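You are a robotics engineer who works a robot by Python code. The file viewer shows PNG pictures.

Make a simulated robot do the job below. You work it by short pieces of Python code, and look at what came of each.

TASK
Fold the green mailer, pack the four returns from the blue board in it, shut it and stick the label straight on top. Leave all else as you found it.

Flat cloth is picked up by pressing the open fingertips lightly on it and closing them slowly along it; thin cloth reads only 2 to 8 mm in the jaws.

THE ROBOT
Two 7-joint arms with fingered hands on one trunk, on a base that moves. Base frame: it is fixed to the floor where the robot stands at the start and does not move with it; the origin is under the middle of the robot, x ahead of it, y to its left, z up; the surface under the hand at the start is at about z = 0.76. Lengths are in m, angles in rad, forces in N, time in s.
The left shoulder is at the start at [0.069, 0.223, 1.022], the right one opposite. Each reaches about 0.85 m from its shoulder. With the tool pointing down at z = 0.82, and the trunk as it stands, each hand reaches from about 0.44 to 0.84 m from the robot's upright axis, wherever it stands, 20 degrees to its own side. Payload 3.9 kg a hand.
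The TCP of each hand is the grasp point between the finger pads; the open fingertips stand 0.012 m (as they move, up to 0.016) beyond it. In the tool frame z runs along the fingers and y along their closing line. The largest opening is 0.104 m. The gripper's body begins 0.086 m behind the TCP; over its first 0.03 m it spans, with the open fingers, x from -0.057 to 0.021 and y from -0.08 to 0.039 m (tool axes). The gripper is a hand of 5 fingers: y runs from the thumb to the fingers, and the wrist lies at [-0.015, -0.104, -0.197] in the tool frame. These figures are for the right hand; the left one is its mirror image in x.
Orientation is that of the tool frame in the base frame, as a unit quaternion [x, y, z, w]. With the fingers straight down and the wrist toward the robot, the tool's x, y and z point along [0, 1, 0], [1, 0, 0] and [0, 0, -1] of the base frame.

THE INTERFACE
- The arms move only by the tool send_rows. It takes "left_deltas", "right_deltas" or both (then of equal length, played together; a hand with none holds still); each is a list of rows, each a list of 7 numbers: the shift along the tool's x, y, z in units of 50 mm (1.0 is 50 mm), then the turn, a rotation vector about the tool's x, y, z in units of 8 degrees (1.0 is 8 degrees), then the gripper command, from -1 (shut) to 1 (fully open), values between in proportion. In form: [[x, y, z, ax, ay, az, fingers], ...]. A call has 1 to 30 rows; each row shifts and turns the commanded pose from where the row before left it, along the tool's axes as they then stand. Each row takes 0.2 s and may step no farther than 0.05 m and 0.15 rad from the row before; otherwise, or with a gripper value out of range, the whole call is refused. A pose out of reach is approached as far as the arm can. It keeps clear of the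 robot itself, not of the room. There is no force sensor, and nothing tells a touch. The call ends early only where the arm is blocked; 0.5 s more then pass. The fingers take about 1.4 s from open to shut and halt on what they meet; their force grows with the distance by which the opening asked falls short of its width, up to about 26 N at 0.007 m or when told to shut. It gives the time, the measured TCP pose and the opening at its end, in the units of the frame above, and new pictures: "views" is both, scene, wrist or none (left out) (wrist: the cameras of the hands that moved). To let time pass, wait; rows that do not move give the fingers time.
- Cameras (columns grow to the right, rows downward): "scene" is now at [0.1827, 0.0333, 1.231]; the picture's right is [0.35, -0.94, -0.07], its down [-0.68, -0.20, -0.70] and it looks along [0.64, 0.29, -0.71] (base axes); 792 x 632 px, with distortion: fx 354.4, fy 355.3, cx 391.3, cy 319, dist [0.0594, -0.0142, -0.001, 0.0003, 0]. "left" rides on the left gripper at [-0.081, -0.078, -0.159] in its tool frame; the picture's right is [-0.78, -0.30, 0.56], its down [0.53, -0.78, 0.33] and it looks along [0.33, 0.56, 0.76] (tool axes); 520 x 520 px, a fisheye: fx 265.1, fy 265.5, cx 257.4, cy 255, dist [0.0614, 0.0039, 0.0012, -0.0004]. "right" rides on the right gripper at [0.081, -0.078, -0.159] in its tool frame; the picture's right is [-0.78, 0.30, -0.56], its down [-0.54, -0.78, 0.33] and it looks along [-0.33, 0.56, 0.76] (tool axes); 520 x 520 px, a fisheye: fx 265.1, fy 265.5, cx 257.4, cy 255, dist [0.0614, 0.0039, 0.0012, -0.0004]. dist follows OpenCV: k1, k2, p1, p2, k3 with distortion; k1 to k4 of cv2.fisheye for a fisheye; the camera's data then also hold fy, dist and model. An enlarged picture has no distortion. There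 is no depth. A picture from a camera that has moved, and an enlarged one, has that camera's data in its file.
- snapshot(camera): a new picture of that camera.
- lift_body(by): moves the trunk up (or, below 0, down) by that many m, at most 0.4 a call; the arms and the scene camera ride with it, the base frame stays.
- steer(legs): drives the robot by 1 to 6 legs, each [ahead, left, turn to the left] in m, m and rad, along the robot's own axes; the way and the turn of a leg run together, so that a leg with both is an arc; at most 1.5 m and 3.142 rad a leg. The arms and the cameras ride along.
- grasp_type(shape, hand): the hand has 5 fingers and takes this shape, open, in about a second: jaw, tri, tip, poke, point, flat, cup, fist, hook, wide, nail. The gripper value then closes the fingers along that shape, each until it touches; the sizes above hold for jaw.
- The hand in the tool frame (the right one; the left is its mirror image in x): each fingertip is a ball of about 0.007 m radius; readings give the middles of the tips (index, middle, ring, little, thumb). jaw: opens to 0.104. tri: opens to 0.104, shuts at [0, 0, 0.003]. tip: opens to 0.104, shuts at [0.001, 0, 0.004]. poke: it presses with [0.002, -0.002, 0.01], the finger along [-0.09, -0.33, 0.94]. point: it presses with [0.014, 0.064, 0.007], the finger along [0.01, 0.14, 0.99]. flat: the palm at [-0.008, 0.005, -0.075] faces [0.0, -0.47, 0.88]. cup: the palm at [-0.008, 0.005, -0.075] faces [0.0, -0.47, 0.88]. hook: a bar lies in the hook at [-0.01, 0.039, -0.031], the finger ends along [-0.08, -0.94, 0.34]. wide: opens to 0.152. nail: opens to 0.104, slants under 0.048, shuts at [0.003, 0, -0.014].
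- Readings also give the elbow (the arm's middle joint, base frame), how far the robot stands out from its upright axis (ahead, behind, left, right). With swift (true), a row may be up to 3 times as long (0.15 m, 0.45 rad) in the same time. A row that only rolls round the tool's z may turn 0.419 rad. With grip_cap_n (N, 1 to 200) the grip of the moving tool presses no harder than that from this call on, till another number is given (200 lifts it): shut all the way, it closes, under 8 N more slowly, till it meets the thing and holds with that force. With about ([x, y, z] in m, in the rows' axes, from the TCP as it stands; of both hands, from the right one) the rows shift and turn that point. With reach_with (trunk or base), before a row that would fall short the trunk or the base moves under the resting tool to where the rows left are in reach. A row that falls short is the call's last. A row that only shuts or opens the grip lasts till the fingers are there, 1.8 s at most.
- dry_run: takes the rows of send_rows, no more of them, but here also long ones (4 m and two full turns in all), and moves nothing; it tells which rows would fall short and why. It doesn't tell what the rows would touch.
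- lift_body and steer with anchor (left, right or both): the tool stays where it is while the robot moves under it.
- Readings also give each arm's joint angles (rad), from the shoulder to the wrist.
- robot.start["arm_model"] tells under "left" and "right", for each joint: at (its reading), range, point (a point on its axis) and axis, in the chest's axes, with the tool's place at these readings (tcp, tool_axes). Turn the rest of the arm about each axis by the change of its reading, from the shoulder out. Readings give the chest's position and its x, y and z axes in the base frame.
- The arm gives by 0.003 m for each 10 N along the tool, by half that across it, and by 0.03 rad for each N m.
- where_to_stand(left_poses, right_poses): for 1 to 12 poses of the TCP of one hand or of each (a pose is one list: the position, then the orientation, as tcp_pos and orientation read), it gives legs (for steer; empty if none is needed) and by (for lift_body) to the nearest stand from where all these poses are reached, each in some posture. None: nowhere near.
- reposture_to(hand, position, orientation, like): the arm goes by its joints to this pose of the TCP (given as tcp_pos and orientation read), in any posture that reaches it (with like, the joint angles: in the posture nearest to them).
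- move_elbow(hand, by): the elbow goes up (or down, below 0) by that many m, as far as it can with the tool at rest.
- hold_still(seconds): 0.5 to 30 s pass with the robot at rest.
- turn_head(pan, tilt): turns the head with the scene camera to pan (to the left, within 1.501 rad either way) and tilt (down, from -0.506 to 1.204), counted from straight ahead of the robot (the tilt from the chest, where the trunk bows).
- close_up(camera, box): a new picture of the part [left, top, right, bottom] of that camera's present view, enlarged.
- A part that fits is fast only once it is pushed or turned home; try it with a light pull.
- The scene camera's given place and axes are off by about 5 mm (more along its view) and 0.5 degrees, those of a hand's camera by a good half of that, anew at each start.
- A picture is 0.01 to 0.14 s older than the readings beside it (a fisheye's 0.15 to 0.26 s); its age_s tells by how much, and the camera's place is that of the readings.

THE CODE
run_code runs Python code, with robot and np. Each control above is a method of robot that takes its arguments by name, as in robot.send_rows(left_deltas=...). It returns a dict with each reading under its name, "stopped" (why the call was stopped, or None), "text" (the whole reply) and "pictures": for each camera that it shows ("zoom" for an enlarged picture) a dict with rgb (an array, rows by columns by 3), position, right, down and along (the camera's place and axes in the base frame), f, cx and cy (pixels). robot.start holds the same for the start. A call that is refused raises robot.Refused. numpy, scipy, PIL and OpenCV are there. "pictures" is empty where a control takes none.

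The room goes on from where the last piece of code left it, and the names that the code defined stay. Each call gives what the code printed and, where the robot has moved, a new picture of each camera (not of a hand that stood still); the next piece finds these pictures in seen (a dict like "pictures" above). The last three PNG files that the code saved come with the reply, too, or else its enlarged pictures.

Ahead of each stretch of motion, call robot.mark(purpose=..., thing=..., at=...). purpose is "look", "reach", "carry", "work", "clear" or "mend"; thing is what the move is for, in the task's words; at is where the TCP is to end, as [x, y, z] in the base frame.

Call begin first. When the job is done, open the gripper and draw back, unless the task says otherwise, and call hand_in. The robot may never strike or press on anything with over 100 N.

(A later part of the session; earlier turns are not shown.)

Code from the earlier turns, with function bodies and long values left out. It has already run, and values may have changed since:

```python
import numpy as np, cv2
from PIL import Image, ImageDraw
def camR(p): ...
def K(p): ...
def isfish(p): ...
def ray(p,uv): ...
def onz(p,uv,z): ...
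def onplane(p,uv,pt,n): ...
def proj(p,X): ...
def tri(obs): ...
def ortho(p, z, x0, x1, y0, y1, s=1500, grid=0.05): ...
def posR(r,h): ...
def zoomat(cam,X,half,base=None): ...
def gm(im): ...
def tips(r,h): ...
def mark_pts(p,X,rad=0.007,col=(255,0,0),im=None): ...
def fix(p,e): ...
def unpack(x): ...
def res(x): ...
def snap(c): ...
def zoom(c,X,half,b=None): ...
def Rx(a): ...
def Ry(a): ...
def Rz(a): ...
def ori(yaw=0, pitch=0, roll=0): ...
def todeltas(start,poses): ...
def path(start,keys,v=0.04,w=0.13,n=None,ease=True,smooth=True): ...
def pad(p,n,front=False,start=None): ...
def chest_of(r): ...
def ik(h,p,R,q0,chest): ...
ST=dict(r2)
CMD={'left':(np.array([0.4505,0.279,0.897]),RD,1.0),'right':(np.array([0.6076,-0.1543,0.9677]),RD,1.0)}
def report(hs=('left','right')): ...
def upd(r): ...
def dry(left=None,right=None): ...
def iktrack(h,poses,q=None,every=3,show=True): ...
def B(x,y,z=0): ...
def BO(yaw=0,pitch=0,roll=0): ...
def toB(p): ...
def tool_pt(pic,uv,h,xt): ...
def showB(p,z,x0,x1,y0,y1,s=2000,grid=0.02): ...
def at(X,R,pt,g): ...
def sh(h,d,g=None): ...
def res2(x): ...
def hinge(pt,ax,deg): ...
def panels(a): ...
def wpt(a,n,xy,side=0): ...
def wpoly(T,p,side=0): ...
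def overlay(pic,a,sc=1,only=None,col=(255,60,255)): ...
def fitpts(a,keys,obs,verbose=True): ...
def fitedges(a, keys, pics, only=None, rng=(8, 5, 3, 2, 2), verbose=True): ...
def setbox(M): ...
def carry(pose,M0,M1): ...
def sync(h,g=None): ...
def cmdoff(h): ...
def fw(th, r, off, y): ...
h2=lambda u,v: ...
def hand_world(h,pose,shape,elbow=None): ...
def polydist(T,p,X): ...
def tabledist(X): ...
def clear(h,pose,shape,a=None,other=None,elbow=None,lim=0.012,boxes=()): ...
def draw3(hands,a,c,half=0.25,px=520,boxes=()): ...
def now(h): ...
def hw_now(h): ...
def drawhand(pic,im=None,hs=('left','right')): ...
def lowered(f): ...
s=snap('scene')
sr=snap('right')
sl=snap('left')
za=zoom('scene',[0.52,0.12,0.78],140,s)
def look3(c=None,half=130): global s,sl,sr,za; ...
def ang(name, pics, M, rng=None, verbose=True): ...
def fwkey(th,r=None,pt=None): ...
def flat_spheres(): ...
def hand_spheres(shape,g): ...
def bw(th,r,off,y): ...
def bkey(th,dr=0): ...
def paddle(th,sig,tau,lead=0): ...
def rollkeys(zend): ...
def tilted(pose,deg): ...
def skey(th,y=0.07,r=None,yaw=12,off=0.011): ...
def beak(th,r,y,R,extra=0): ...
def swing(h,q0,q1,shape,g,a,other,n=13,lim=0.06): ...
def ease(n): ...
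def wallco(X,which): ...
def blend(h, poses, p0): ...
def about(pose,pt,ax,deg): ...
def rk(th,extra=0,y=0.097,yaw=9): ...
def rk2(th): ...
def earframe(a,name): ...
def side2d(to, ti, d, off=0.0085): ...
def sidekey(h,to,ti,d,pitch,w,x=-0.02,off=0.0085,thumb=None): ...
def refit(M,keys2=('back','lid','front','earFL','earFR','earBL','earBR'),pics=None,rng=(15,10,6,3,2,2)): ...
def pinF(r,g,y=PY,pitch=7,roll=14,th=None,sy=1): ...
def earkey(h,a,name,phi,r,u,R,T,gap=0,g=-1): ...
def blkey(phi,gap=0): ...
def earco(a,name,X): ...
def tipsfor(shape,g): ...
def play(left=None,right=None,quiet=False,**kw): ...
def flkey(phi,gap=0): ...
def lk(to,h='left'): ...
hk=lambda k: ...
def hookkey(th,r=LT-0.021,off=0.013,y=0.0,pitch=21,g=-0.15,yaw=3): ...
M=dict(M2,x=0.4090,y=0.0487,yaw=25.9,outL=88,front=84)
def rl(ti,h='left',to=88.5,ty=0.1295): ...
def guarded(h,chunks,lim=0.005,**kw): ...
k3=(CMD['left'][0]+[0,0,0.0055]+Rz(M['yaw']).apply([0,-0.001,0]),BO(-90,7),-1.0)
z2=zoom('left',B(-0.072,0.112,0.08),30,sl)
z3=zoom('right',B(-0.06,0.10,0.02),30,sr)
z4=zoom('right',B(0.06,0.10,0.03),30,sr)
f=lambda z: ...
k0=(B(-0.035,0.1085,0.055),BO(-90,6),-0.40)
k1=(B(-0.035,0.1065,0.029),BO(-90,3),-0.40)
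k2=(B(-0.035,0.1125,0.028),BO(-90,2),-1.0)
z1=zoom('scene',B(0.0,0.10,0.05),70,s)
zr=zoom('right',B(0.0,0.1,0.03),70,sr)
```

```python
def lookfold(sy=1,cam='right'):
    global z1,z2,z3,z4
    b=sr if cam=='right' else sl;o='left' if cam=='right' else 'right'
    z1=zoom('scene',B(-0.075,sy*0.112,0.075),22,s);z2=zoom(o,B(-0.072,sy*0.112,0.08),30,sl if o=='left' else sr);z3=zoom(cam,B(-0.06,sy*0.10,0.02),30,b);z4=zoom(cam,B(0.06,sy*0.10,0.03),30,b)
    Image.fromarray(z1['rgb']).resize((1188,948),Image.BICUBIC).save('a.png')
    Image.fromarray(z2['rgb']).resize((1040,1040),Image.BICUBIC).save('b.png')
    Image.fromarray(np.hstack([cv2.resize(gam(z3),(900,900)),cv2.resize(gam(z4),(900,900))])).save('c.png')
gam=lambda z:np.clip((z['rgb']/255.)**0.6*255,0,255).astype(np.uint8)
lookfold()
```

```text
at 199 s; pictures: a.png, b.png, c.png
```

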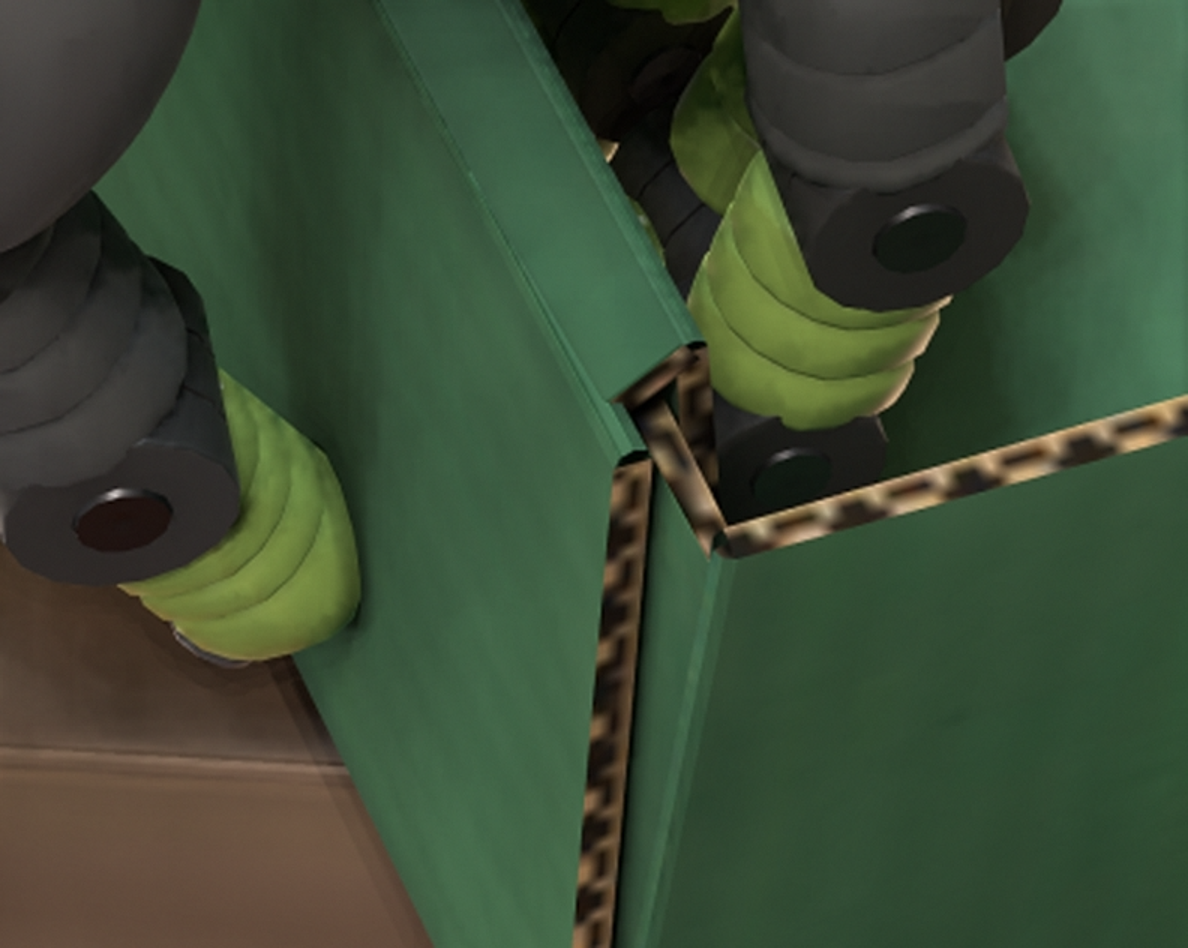

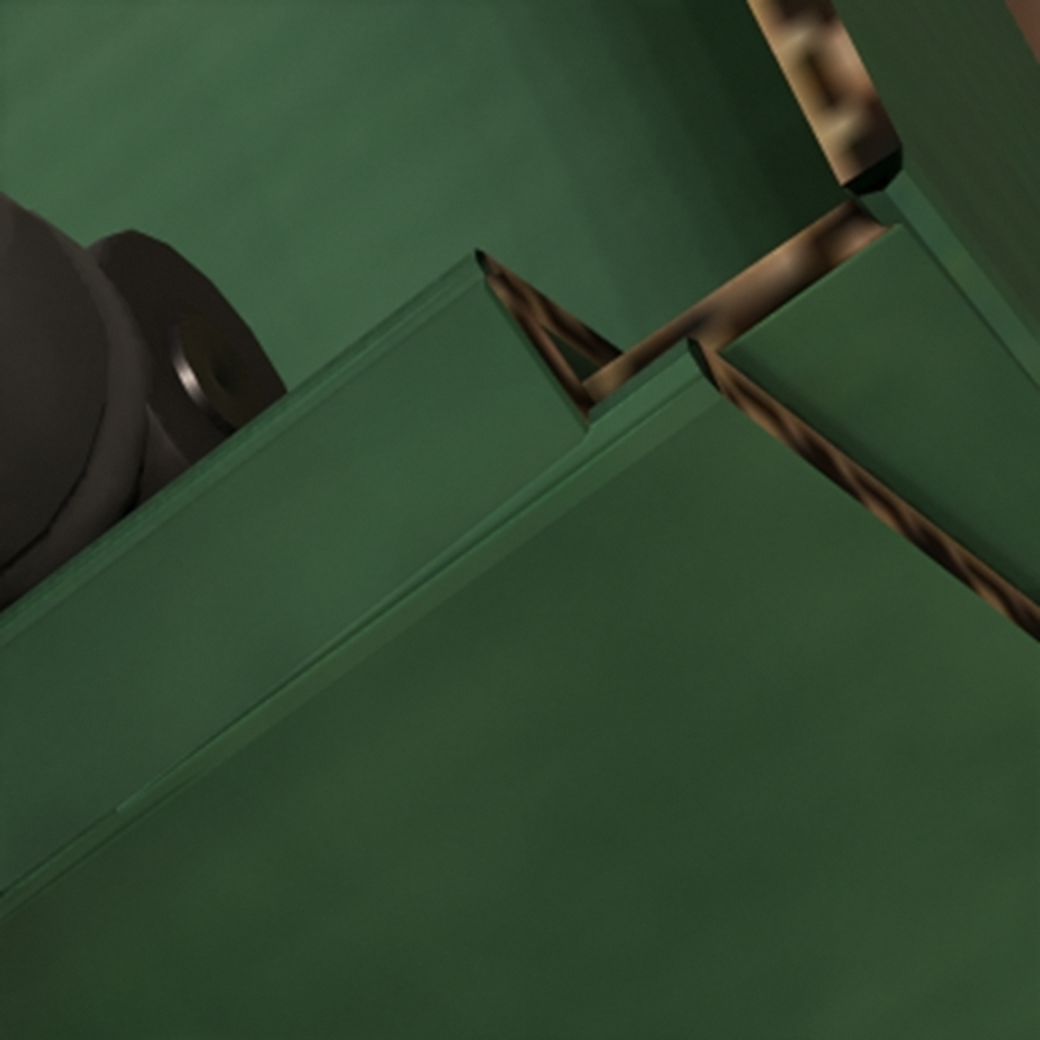

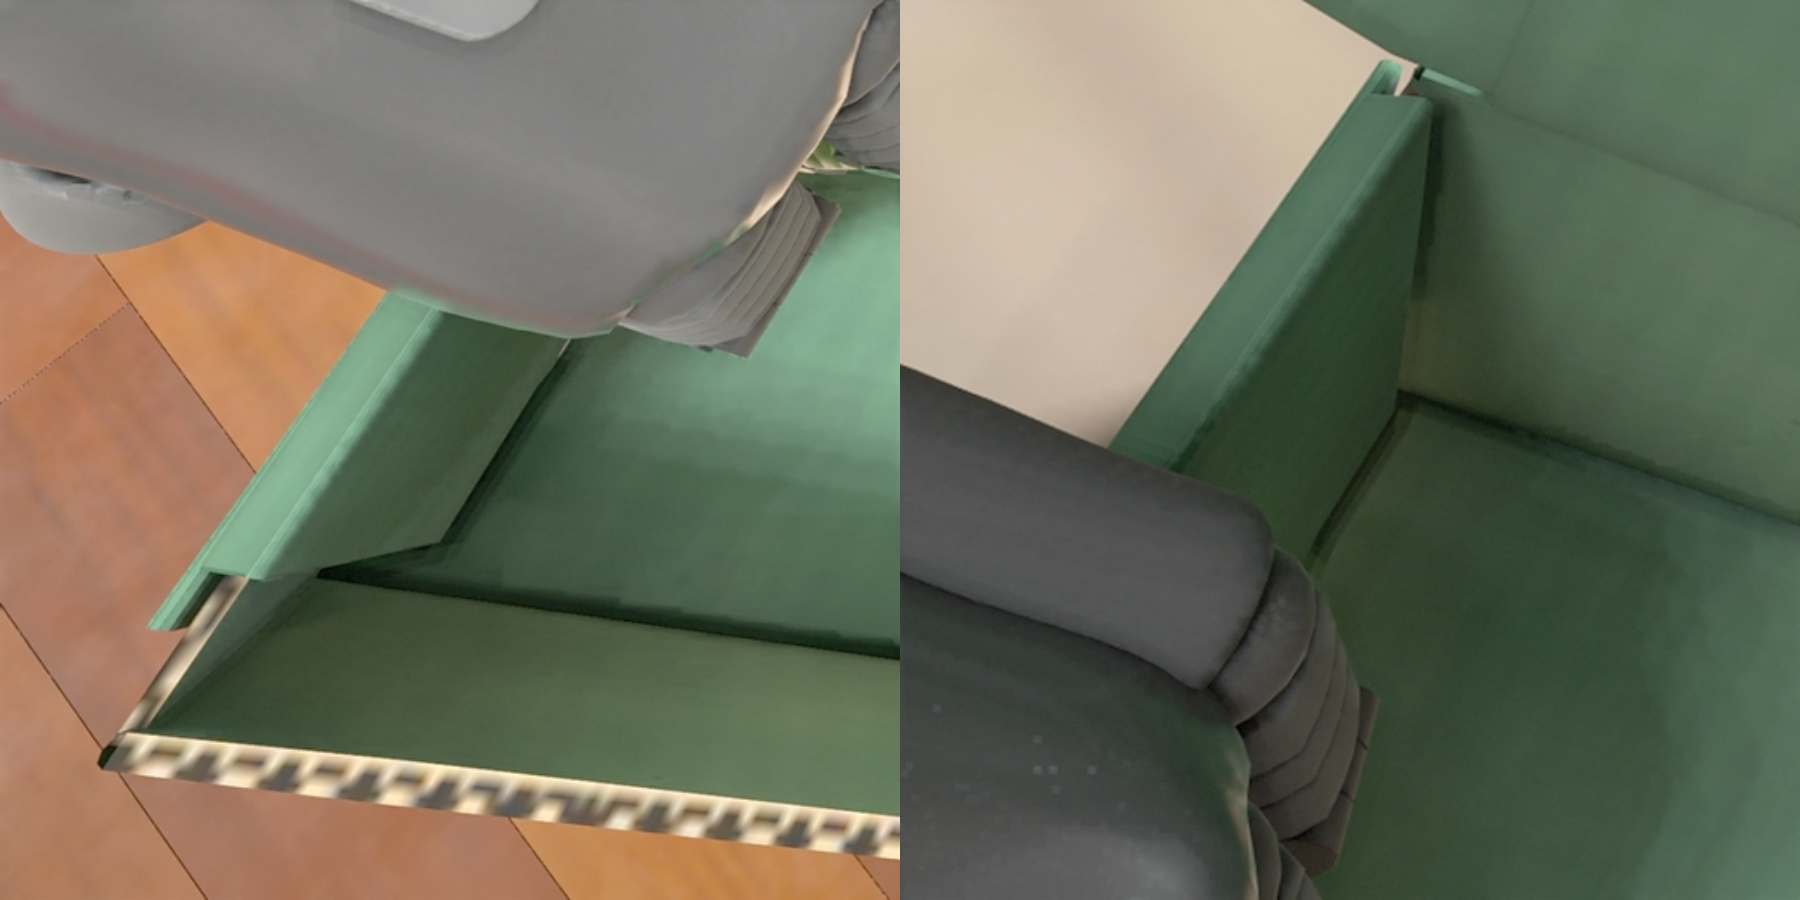

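```python
d=Rz(M['yaw']).apply([0.0,-0.004,0]);M['x']+=d[0];M['y']+=d[1];setbox(M)
print(toB(tips(ST,'left')).round(4),toB(CMD['left'][0]))
k0=(B(-0.035,0.111,0.028),BO(-90,1),-0.48);k1=(B(-0.035,0.110,0.0175),BO(-90,-3),-0.5);k2=(B(-0.035,0.1150,0.0165),BO(-90,-4),-1.0)
print(clear('left',k1,'jaw',dict(M,outL=90,inL=168),lim=0.008),'||',clear('left',(k2[0],k2[1],-0.8),'jaw',dict(M,outL=90,inL=180),lim=0.008))
robot.mark(purpose='work',thing='left inner wall of the green mailer',at=[float(v) for v in k2[0]])
ok=guarded('left',[[k0]+path(k0,[k1],n=3),path(k1,[k2],n=3)+[k2]],lim=0.007)
look3(c=B(0,0.04,0.10),half=200);print(toB(tips(ST,'left')).round(4));lookfold()
```

```text
[[-0.0438  0.1     0.0251]
 [-0.0262  0.1002  0.0258]
 [-0.0082  0.1     0.0306]
 [ 0.0065  0.1009  0.0417]
 [-0.0373  0.1253  0.0273]] [-0.035   0.1165  0.028 ]
table:m3 5,i3 6 | floor:m3 2,i3 3,r3 6 | outL:t3 4,t2 8 | inL:m3 -2,i3 -2,r3 -0 || table:m3 5,i3 5,t3 7 | floor:m3 2,i3 2,r3 6 | earFL:r3 -3,m3 -2,i3 -0 | earBL:l3 3,r3 8 | outL:t3 1,m3 6,i3 6 | inL:m3 -1,i3 -1,r3 1
0 err mm (box) [-3.  -1.1  1. ] w 0.0284 cmd w 0.0260
1 err mm (box) [-2.  -2.4  2.5] w 0.0161 cmd w 0.0000
[[-0.0447  0.0987  0.0154]
 [-0.0257  0.0986  0.0152]
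 [-0.0103  0.0999  0.0189]
 [ 0.0057  0.0975  0.0311]
 [-0.0376  0.1179  0.0194]]
at 201 s; pictures: scene, left, a.png, b.png, c.png
```

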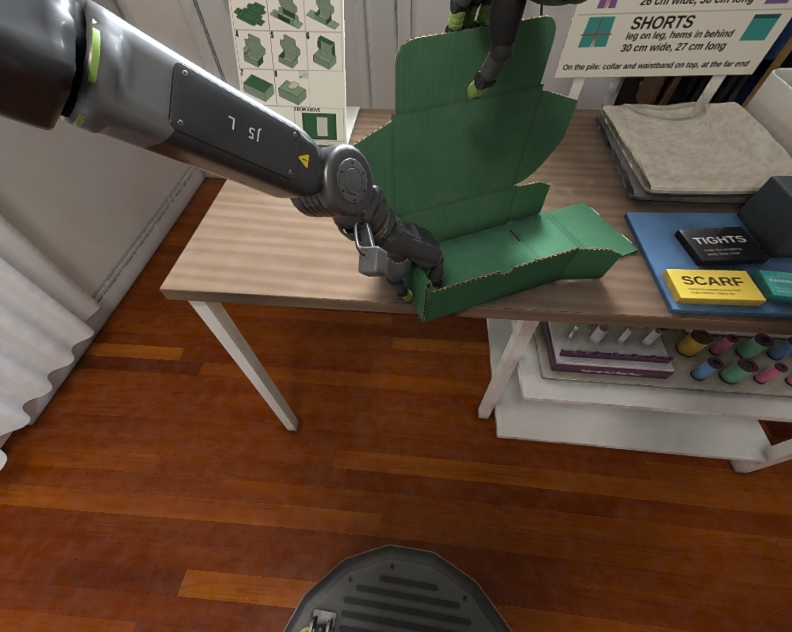

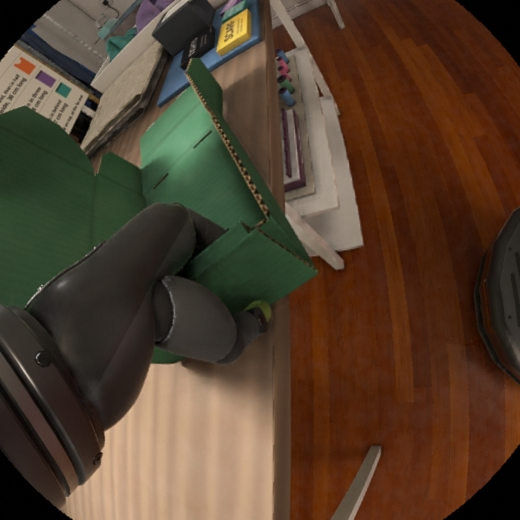

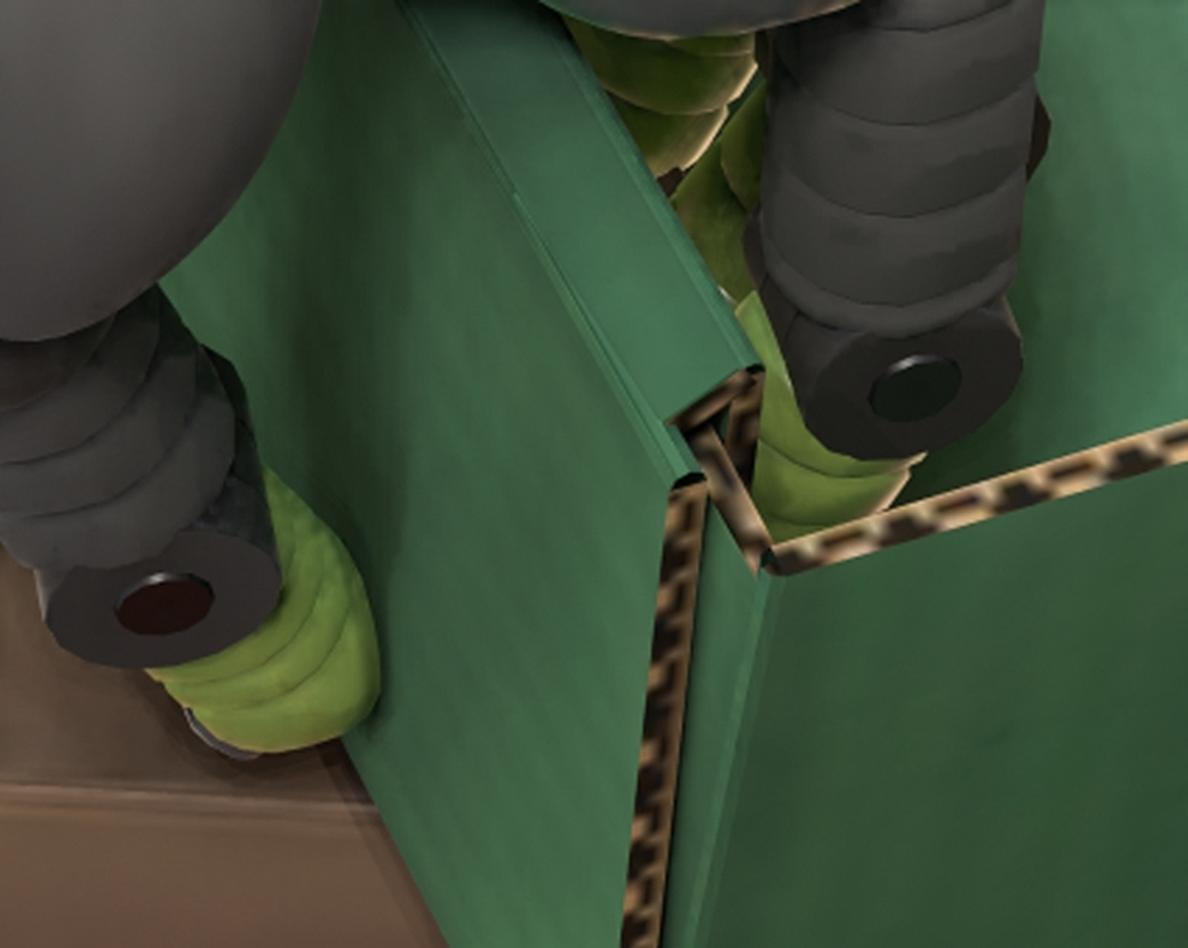

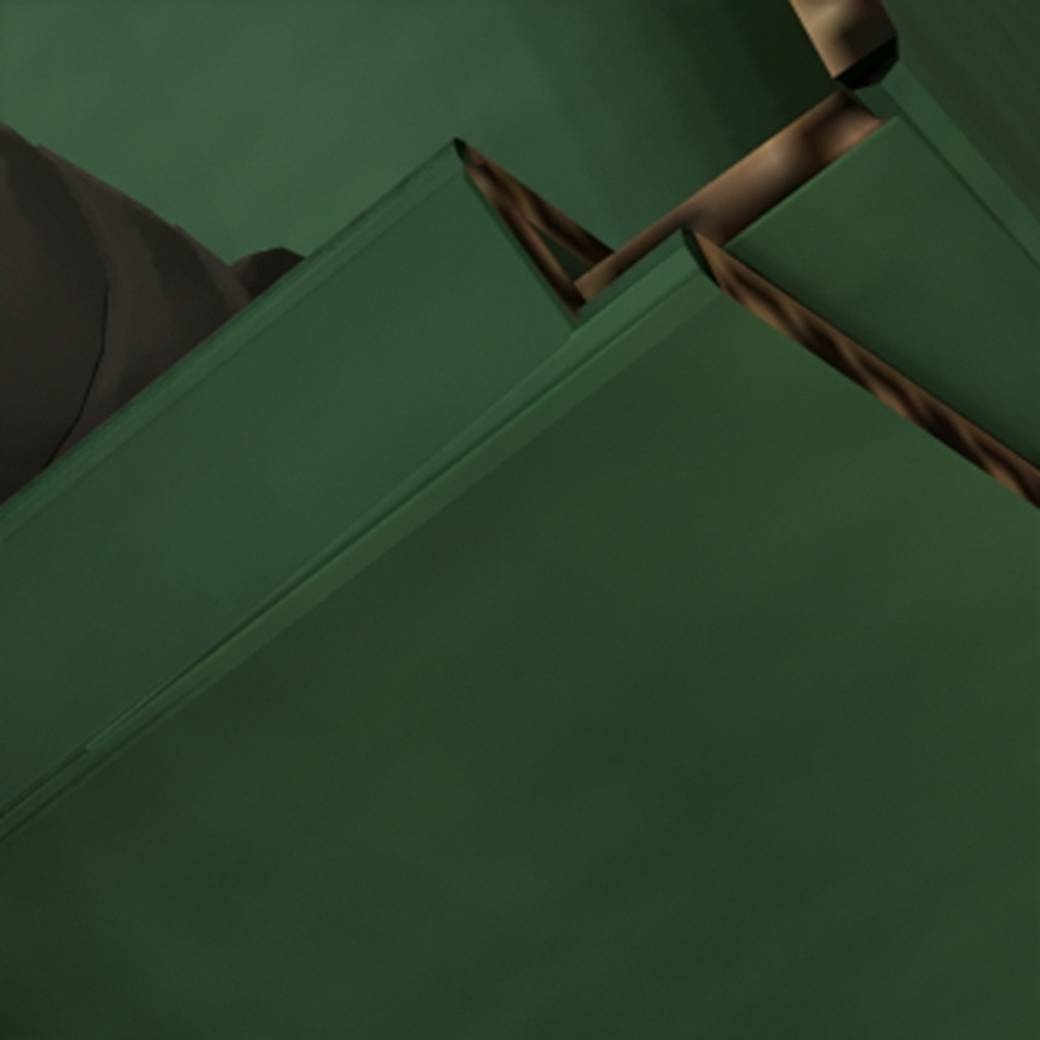

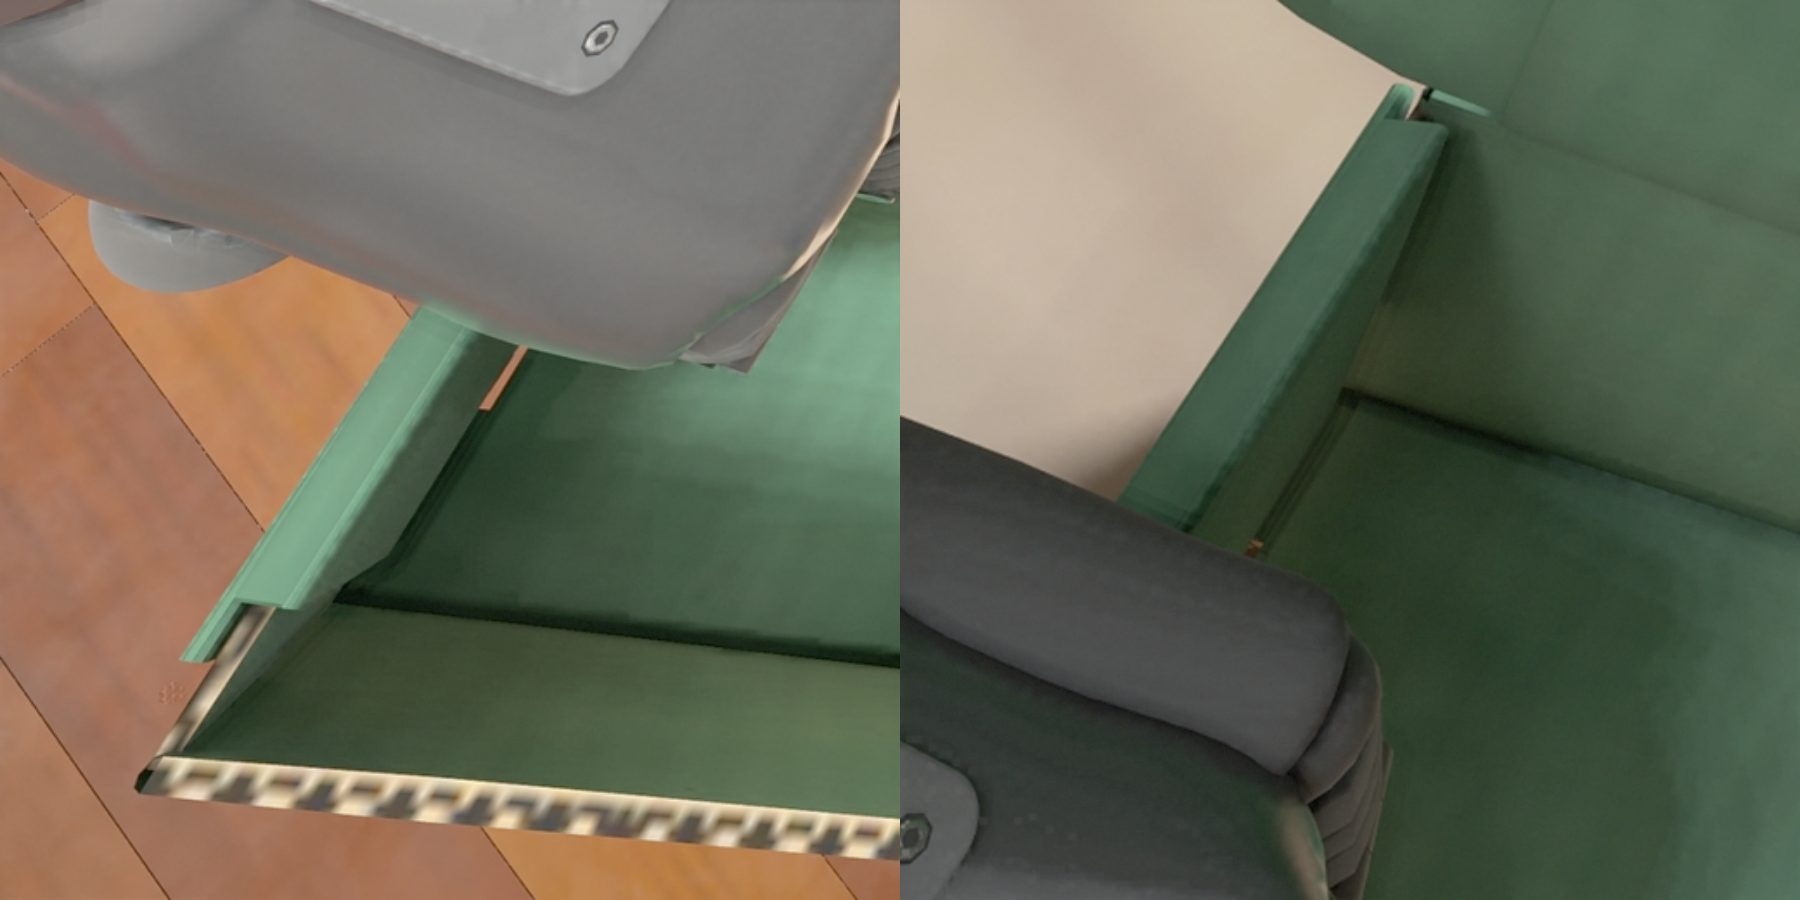

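```python
h15=hk(1.5);h9=hk(900/520)
M2=fitedges(M,['x','y','yaw','roll','z','back'],[za,s,sl,sr],only=['inR','outR','lid','flap','wing','earBR'],rng=(10,6,3,2,2))
pts={'h1':[(z1,h15(668,425)),(z2,h2(577,330))],'h2':[(z1,h15(748,366)),(z2,h2(462,165))],'outtop':[(z1,h15(669,490)),(z2,h2(718,288))],'front':[(z1,h15(782,576)),(z2,h2(897,50))]}
setbox(M2)
for k,o in pts.items(): X,e=tri(o);print(k,toB(X).round(4),e)
overlay(za,M2,1.8).save('a.png')
z5=zoom('right',B(-0.05,0.11,0.0),10,sr);z6=zoom('right',B(0.06,0.11,0.0),10,sr)
Image.fromarray(np.hstack([cv2.resize(gam(z5),(900,900)),cv2.resize(gam(z6),(900,900))])).save('c.png')
```

```text
{'x': 0.4123, 'y': 0.0387, 'yaw': 28.2912, 'roll': 0.565, 'z': 0.0044, 'back': 89.6234} n 549 med mm 0.89
h1 [-0.0704  0.1158  0.0827] [0.0001, 0.0001]
h2 [-0.0707  0.1107  0.0863] [0.0001, 0.0001]
outtop [-0.075   0.1177  0.0824] [0.0002, 0.0002]
front [-0.0831  0.1136  0.081 ] [0.0001, 0.0001]
at 201 s; pictures: a.png, c.png
```

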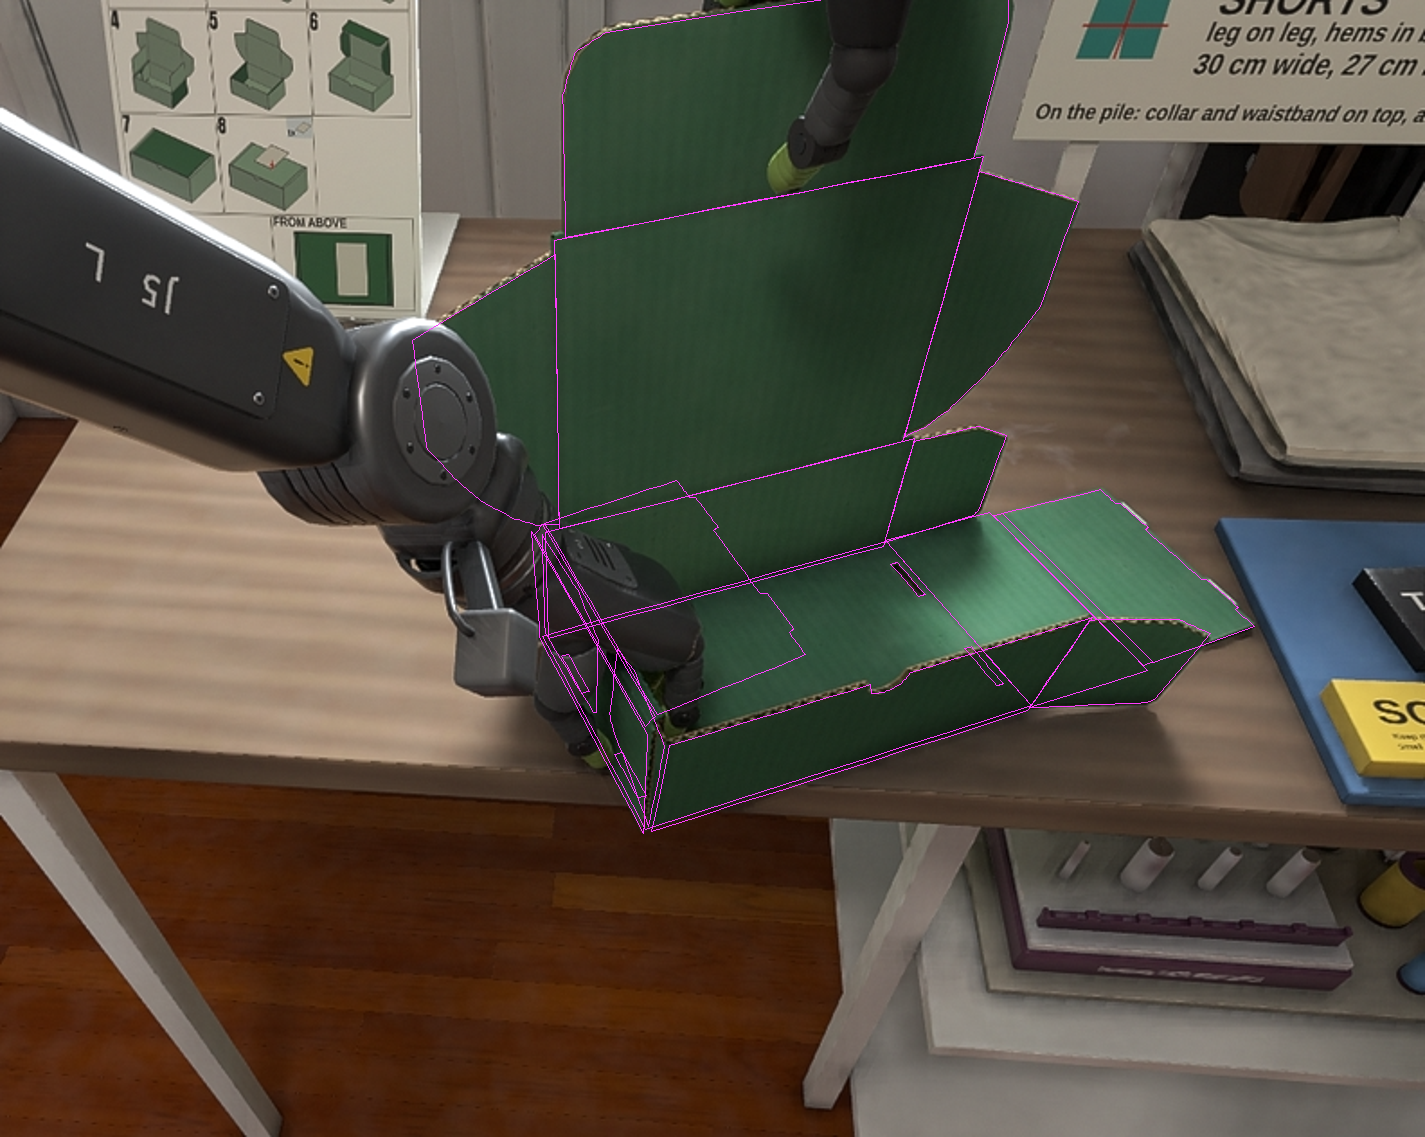

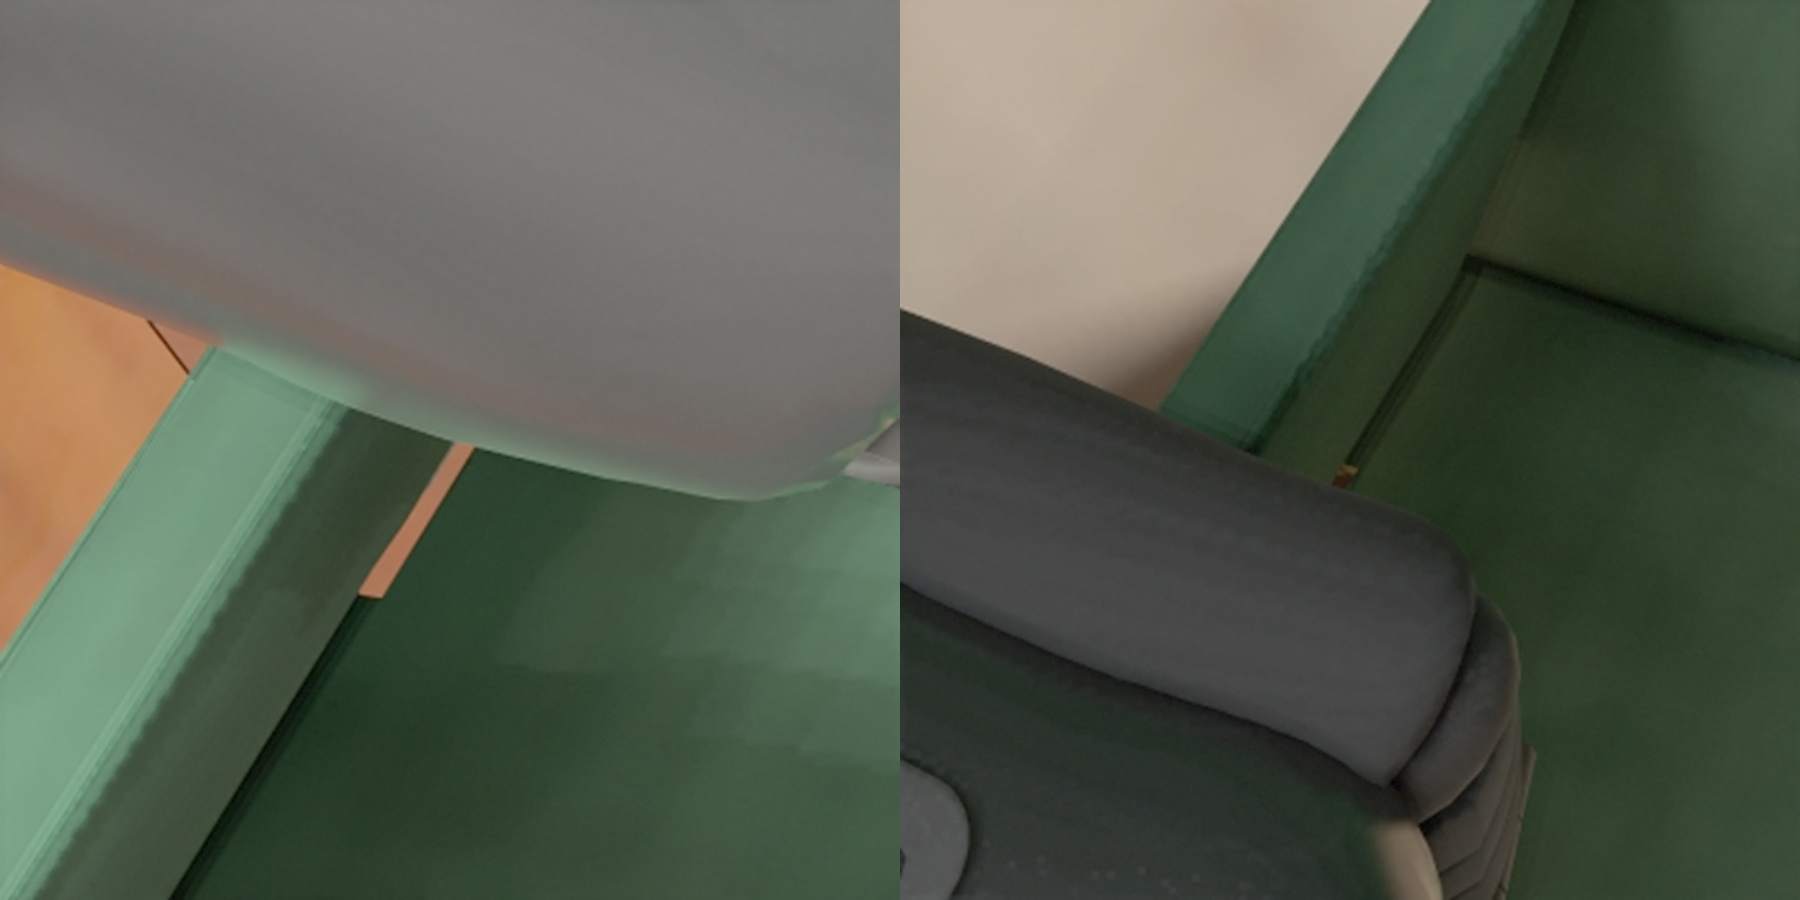

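```python
M=dict(M2,z=0.0024,roll=-0.6,outL=90,inL=180,spL=55,front=84.4,earBL=90,earFL=90);setbox(M);ch=chest_of(ST)
HL=hand_world('left',(*posR(ST,'left'),-0.85),'jaw',ST['left_elbow'])
def polyd(X,r,a,names): 
    P=panels(a);return min((polydist(*P[n],X)-r).min() for n in names)
res=[]
for shape,pt in(('jaw',np.array([0.006,0.004,0.004])),('tip',np.array([0,0.004,0.003]))):
    C,r,n=hand_spheres(shape,-1.0)
    if shape=='tip': k=~np.isin(n,['t3']);C,r,n=C[k],r[k],n[k]
    best=[]
    for x in(0.05,0.06):
      for yaw in range(-30,50,10):
        for pitch in range(-10,41,10):
          for roll in range(30,71,10):
            R=BO(yaw,pitch,roll);p=B(x,0.112,0.0935)-R.apply(pt);X=p+R.apply(C)
            d1=(np.linalg.norm(X[:,None]-HL[0],axis=2)-r[:,None]-HL[1]).min()
            if d1<0.01: continue
            d2=polyd(X,r,M,['lid','wingL','back','flap']);d3=polyd(X,r,M,['front'])
            best.append((min(d1,d2+0.018,d3+0.01),x,yaw,pitch,roll,d1,d2,d3))
    best.sort(reverse=True);print(shape);[print(np.round(b,3)) for b in best[:6]]
    for rl_ in(30,40,50): print(' roll',rl_,np.round([b for b in best if b[4]==rl_][:1],3))
```

```text
jaw
[  0.007   0.06   40.    -10.     70.      0.024  -0.011   0.129]
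[  0.005   0.05   40.    -10.     70.      0.014  -0.013   0.119]
[  0.001   0.06   40.    -10.     60.      0.024  -0.017   0.13 ]
[-0.003  0.06  40.    20.    40.     0.011 -0.021  0.087]
[-0.003  0.06  40.    30.    70.     0.01  -0.021  0.022]
[-0.003  0.06  40.    30.    60.     0.01  -0.021  0.03 ]
 roll 30 [[-0.006  0.06  40.    10.    30.     0.013 -0.024  0.124]]
 roll 40 [[-0.003  0.06  40.    20.    40.     0.011 -0.021  0.087]]
 roll 50 [[-0.006  0.06  40.    20.    50.     0.013 -0.024  0.077]]
tip
[  0.007   0.06   40.    -10.     70.      0.027  -0.011   0.137]
[  0.003   0.05   40.    -10.     70.      0.017  -0.015   0.127]
[ -0.002   0.06   40.    -10.     60.      0.025  -0.02    0.136]
[ -0.002   0.06   40.    -10.     50.      0.023  -0.02    0.135]
[-0.005  0.06  40.    10.    40.     0.011 -0.023  0.123]
[-0.006  0.06  40.    20.    60.     0.011 -0.024  0.069]
 roll 30 [[ -0.007   0.06   20.    -10.     30.      0.012  -0.025   0.125]]
 roll 40 [[-0.005  0.06  40.    10.    40.     0.011 -0.023  0.123]]
 roll 50 [[ -0.002   0.06   40.    -10.     50.      0.023  -0.02    0.135]]
at 201 s; pictures: none, as the robot has not moved
```

```python
import inspect
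s=snap('scene');sl=snap('left');sr=snap('right')
Image.fromarray(s['rgb']).resize((1188,948),Image.BICUBIC).save('a.png')
Image.fromarray(np.hstack([gam(sl),gam(sr)])).resize((1664,832),Image.BICUBIC).save('b.png')
z=zoom('scene',B(0,0.10,0.04),60,s)
Image.fromarray(gam(z)).save('c.png')
report()
```

```text
left pos [0.3298 0.1282 0.779 ] err mm [-0.8 -3.   2.5] rot err deg [-0.3 -0.3 -0.2] w 0.0161 jaw q [2.347, 0.237, -2.566, 1.635, -0.325, 0.312, 2.365] elbow [0.1311, 0.3801, 1.1781]
right pos [0.461  0.0849 1.0333] err mm [ 0.7 -0.7  1.3] rot err deg [ 0.1 -0.2  0.1] w 0.045 jaw q [2.354, 0.398, -1.981, 1.375, 1.679, -0.564, 0.679] elbow [0.1133, -0.2429, 1.1813]
at 201 s; pictures: a.png, b.png, c.png
```

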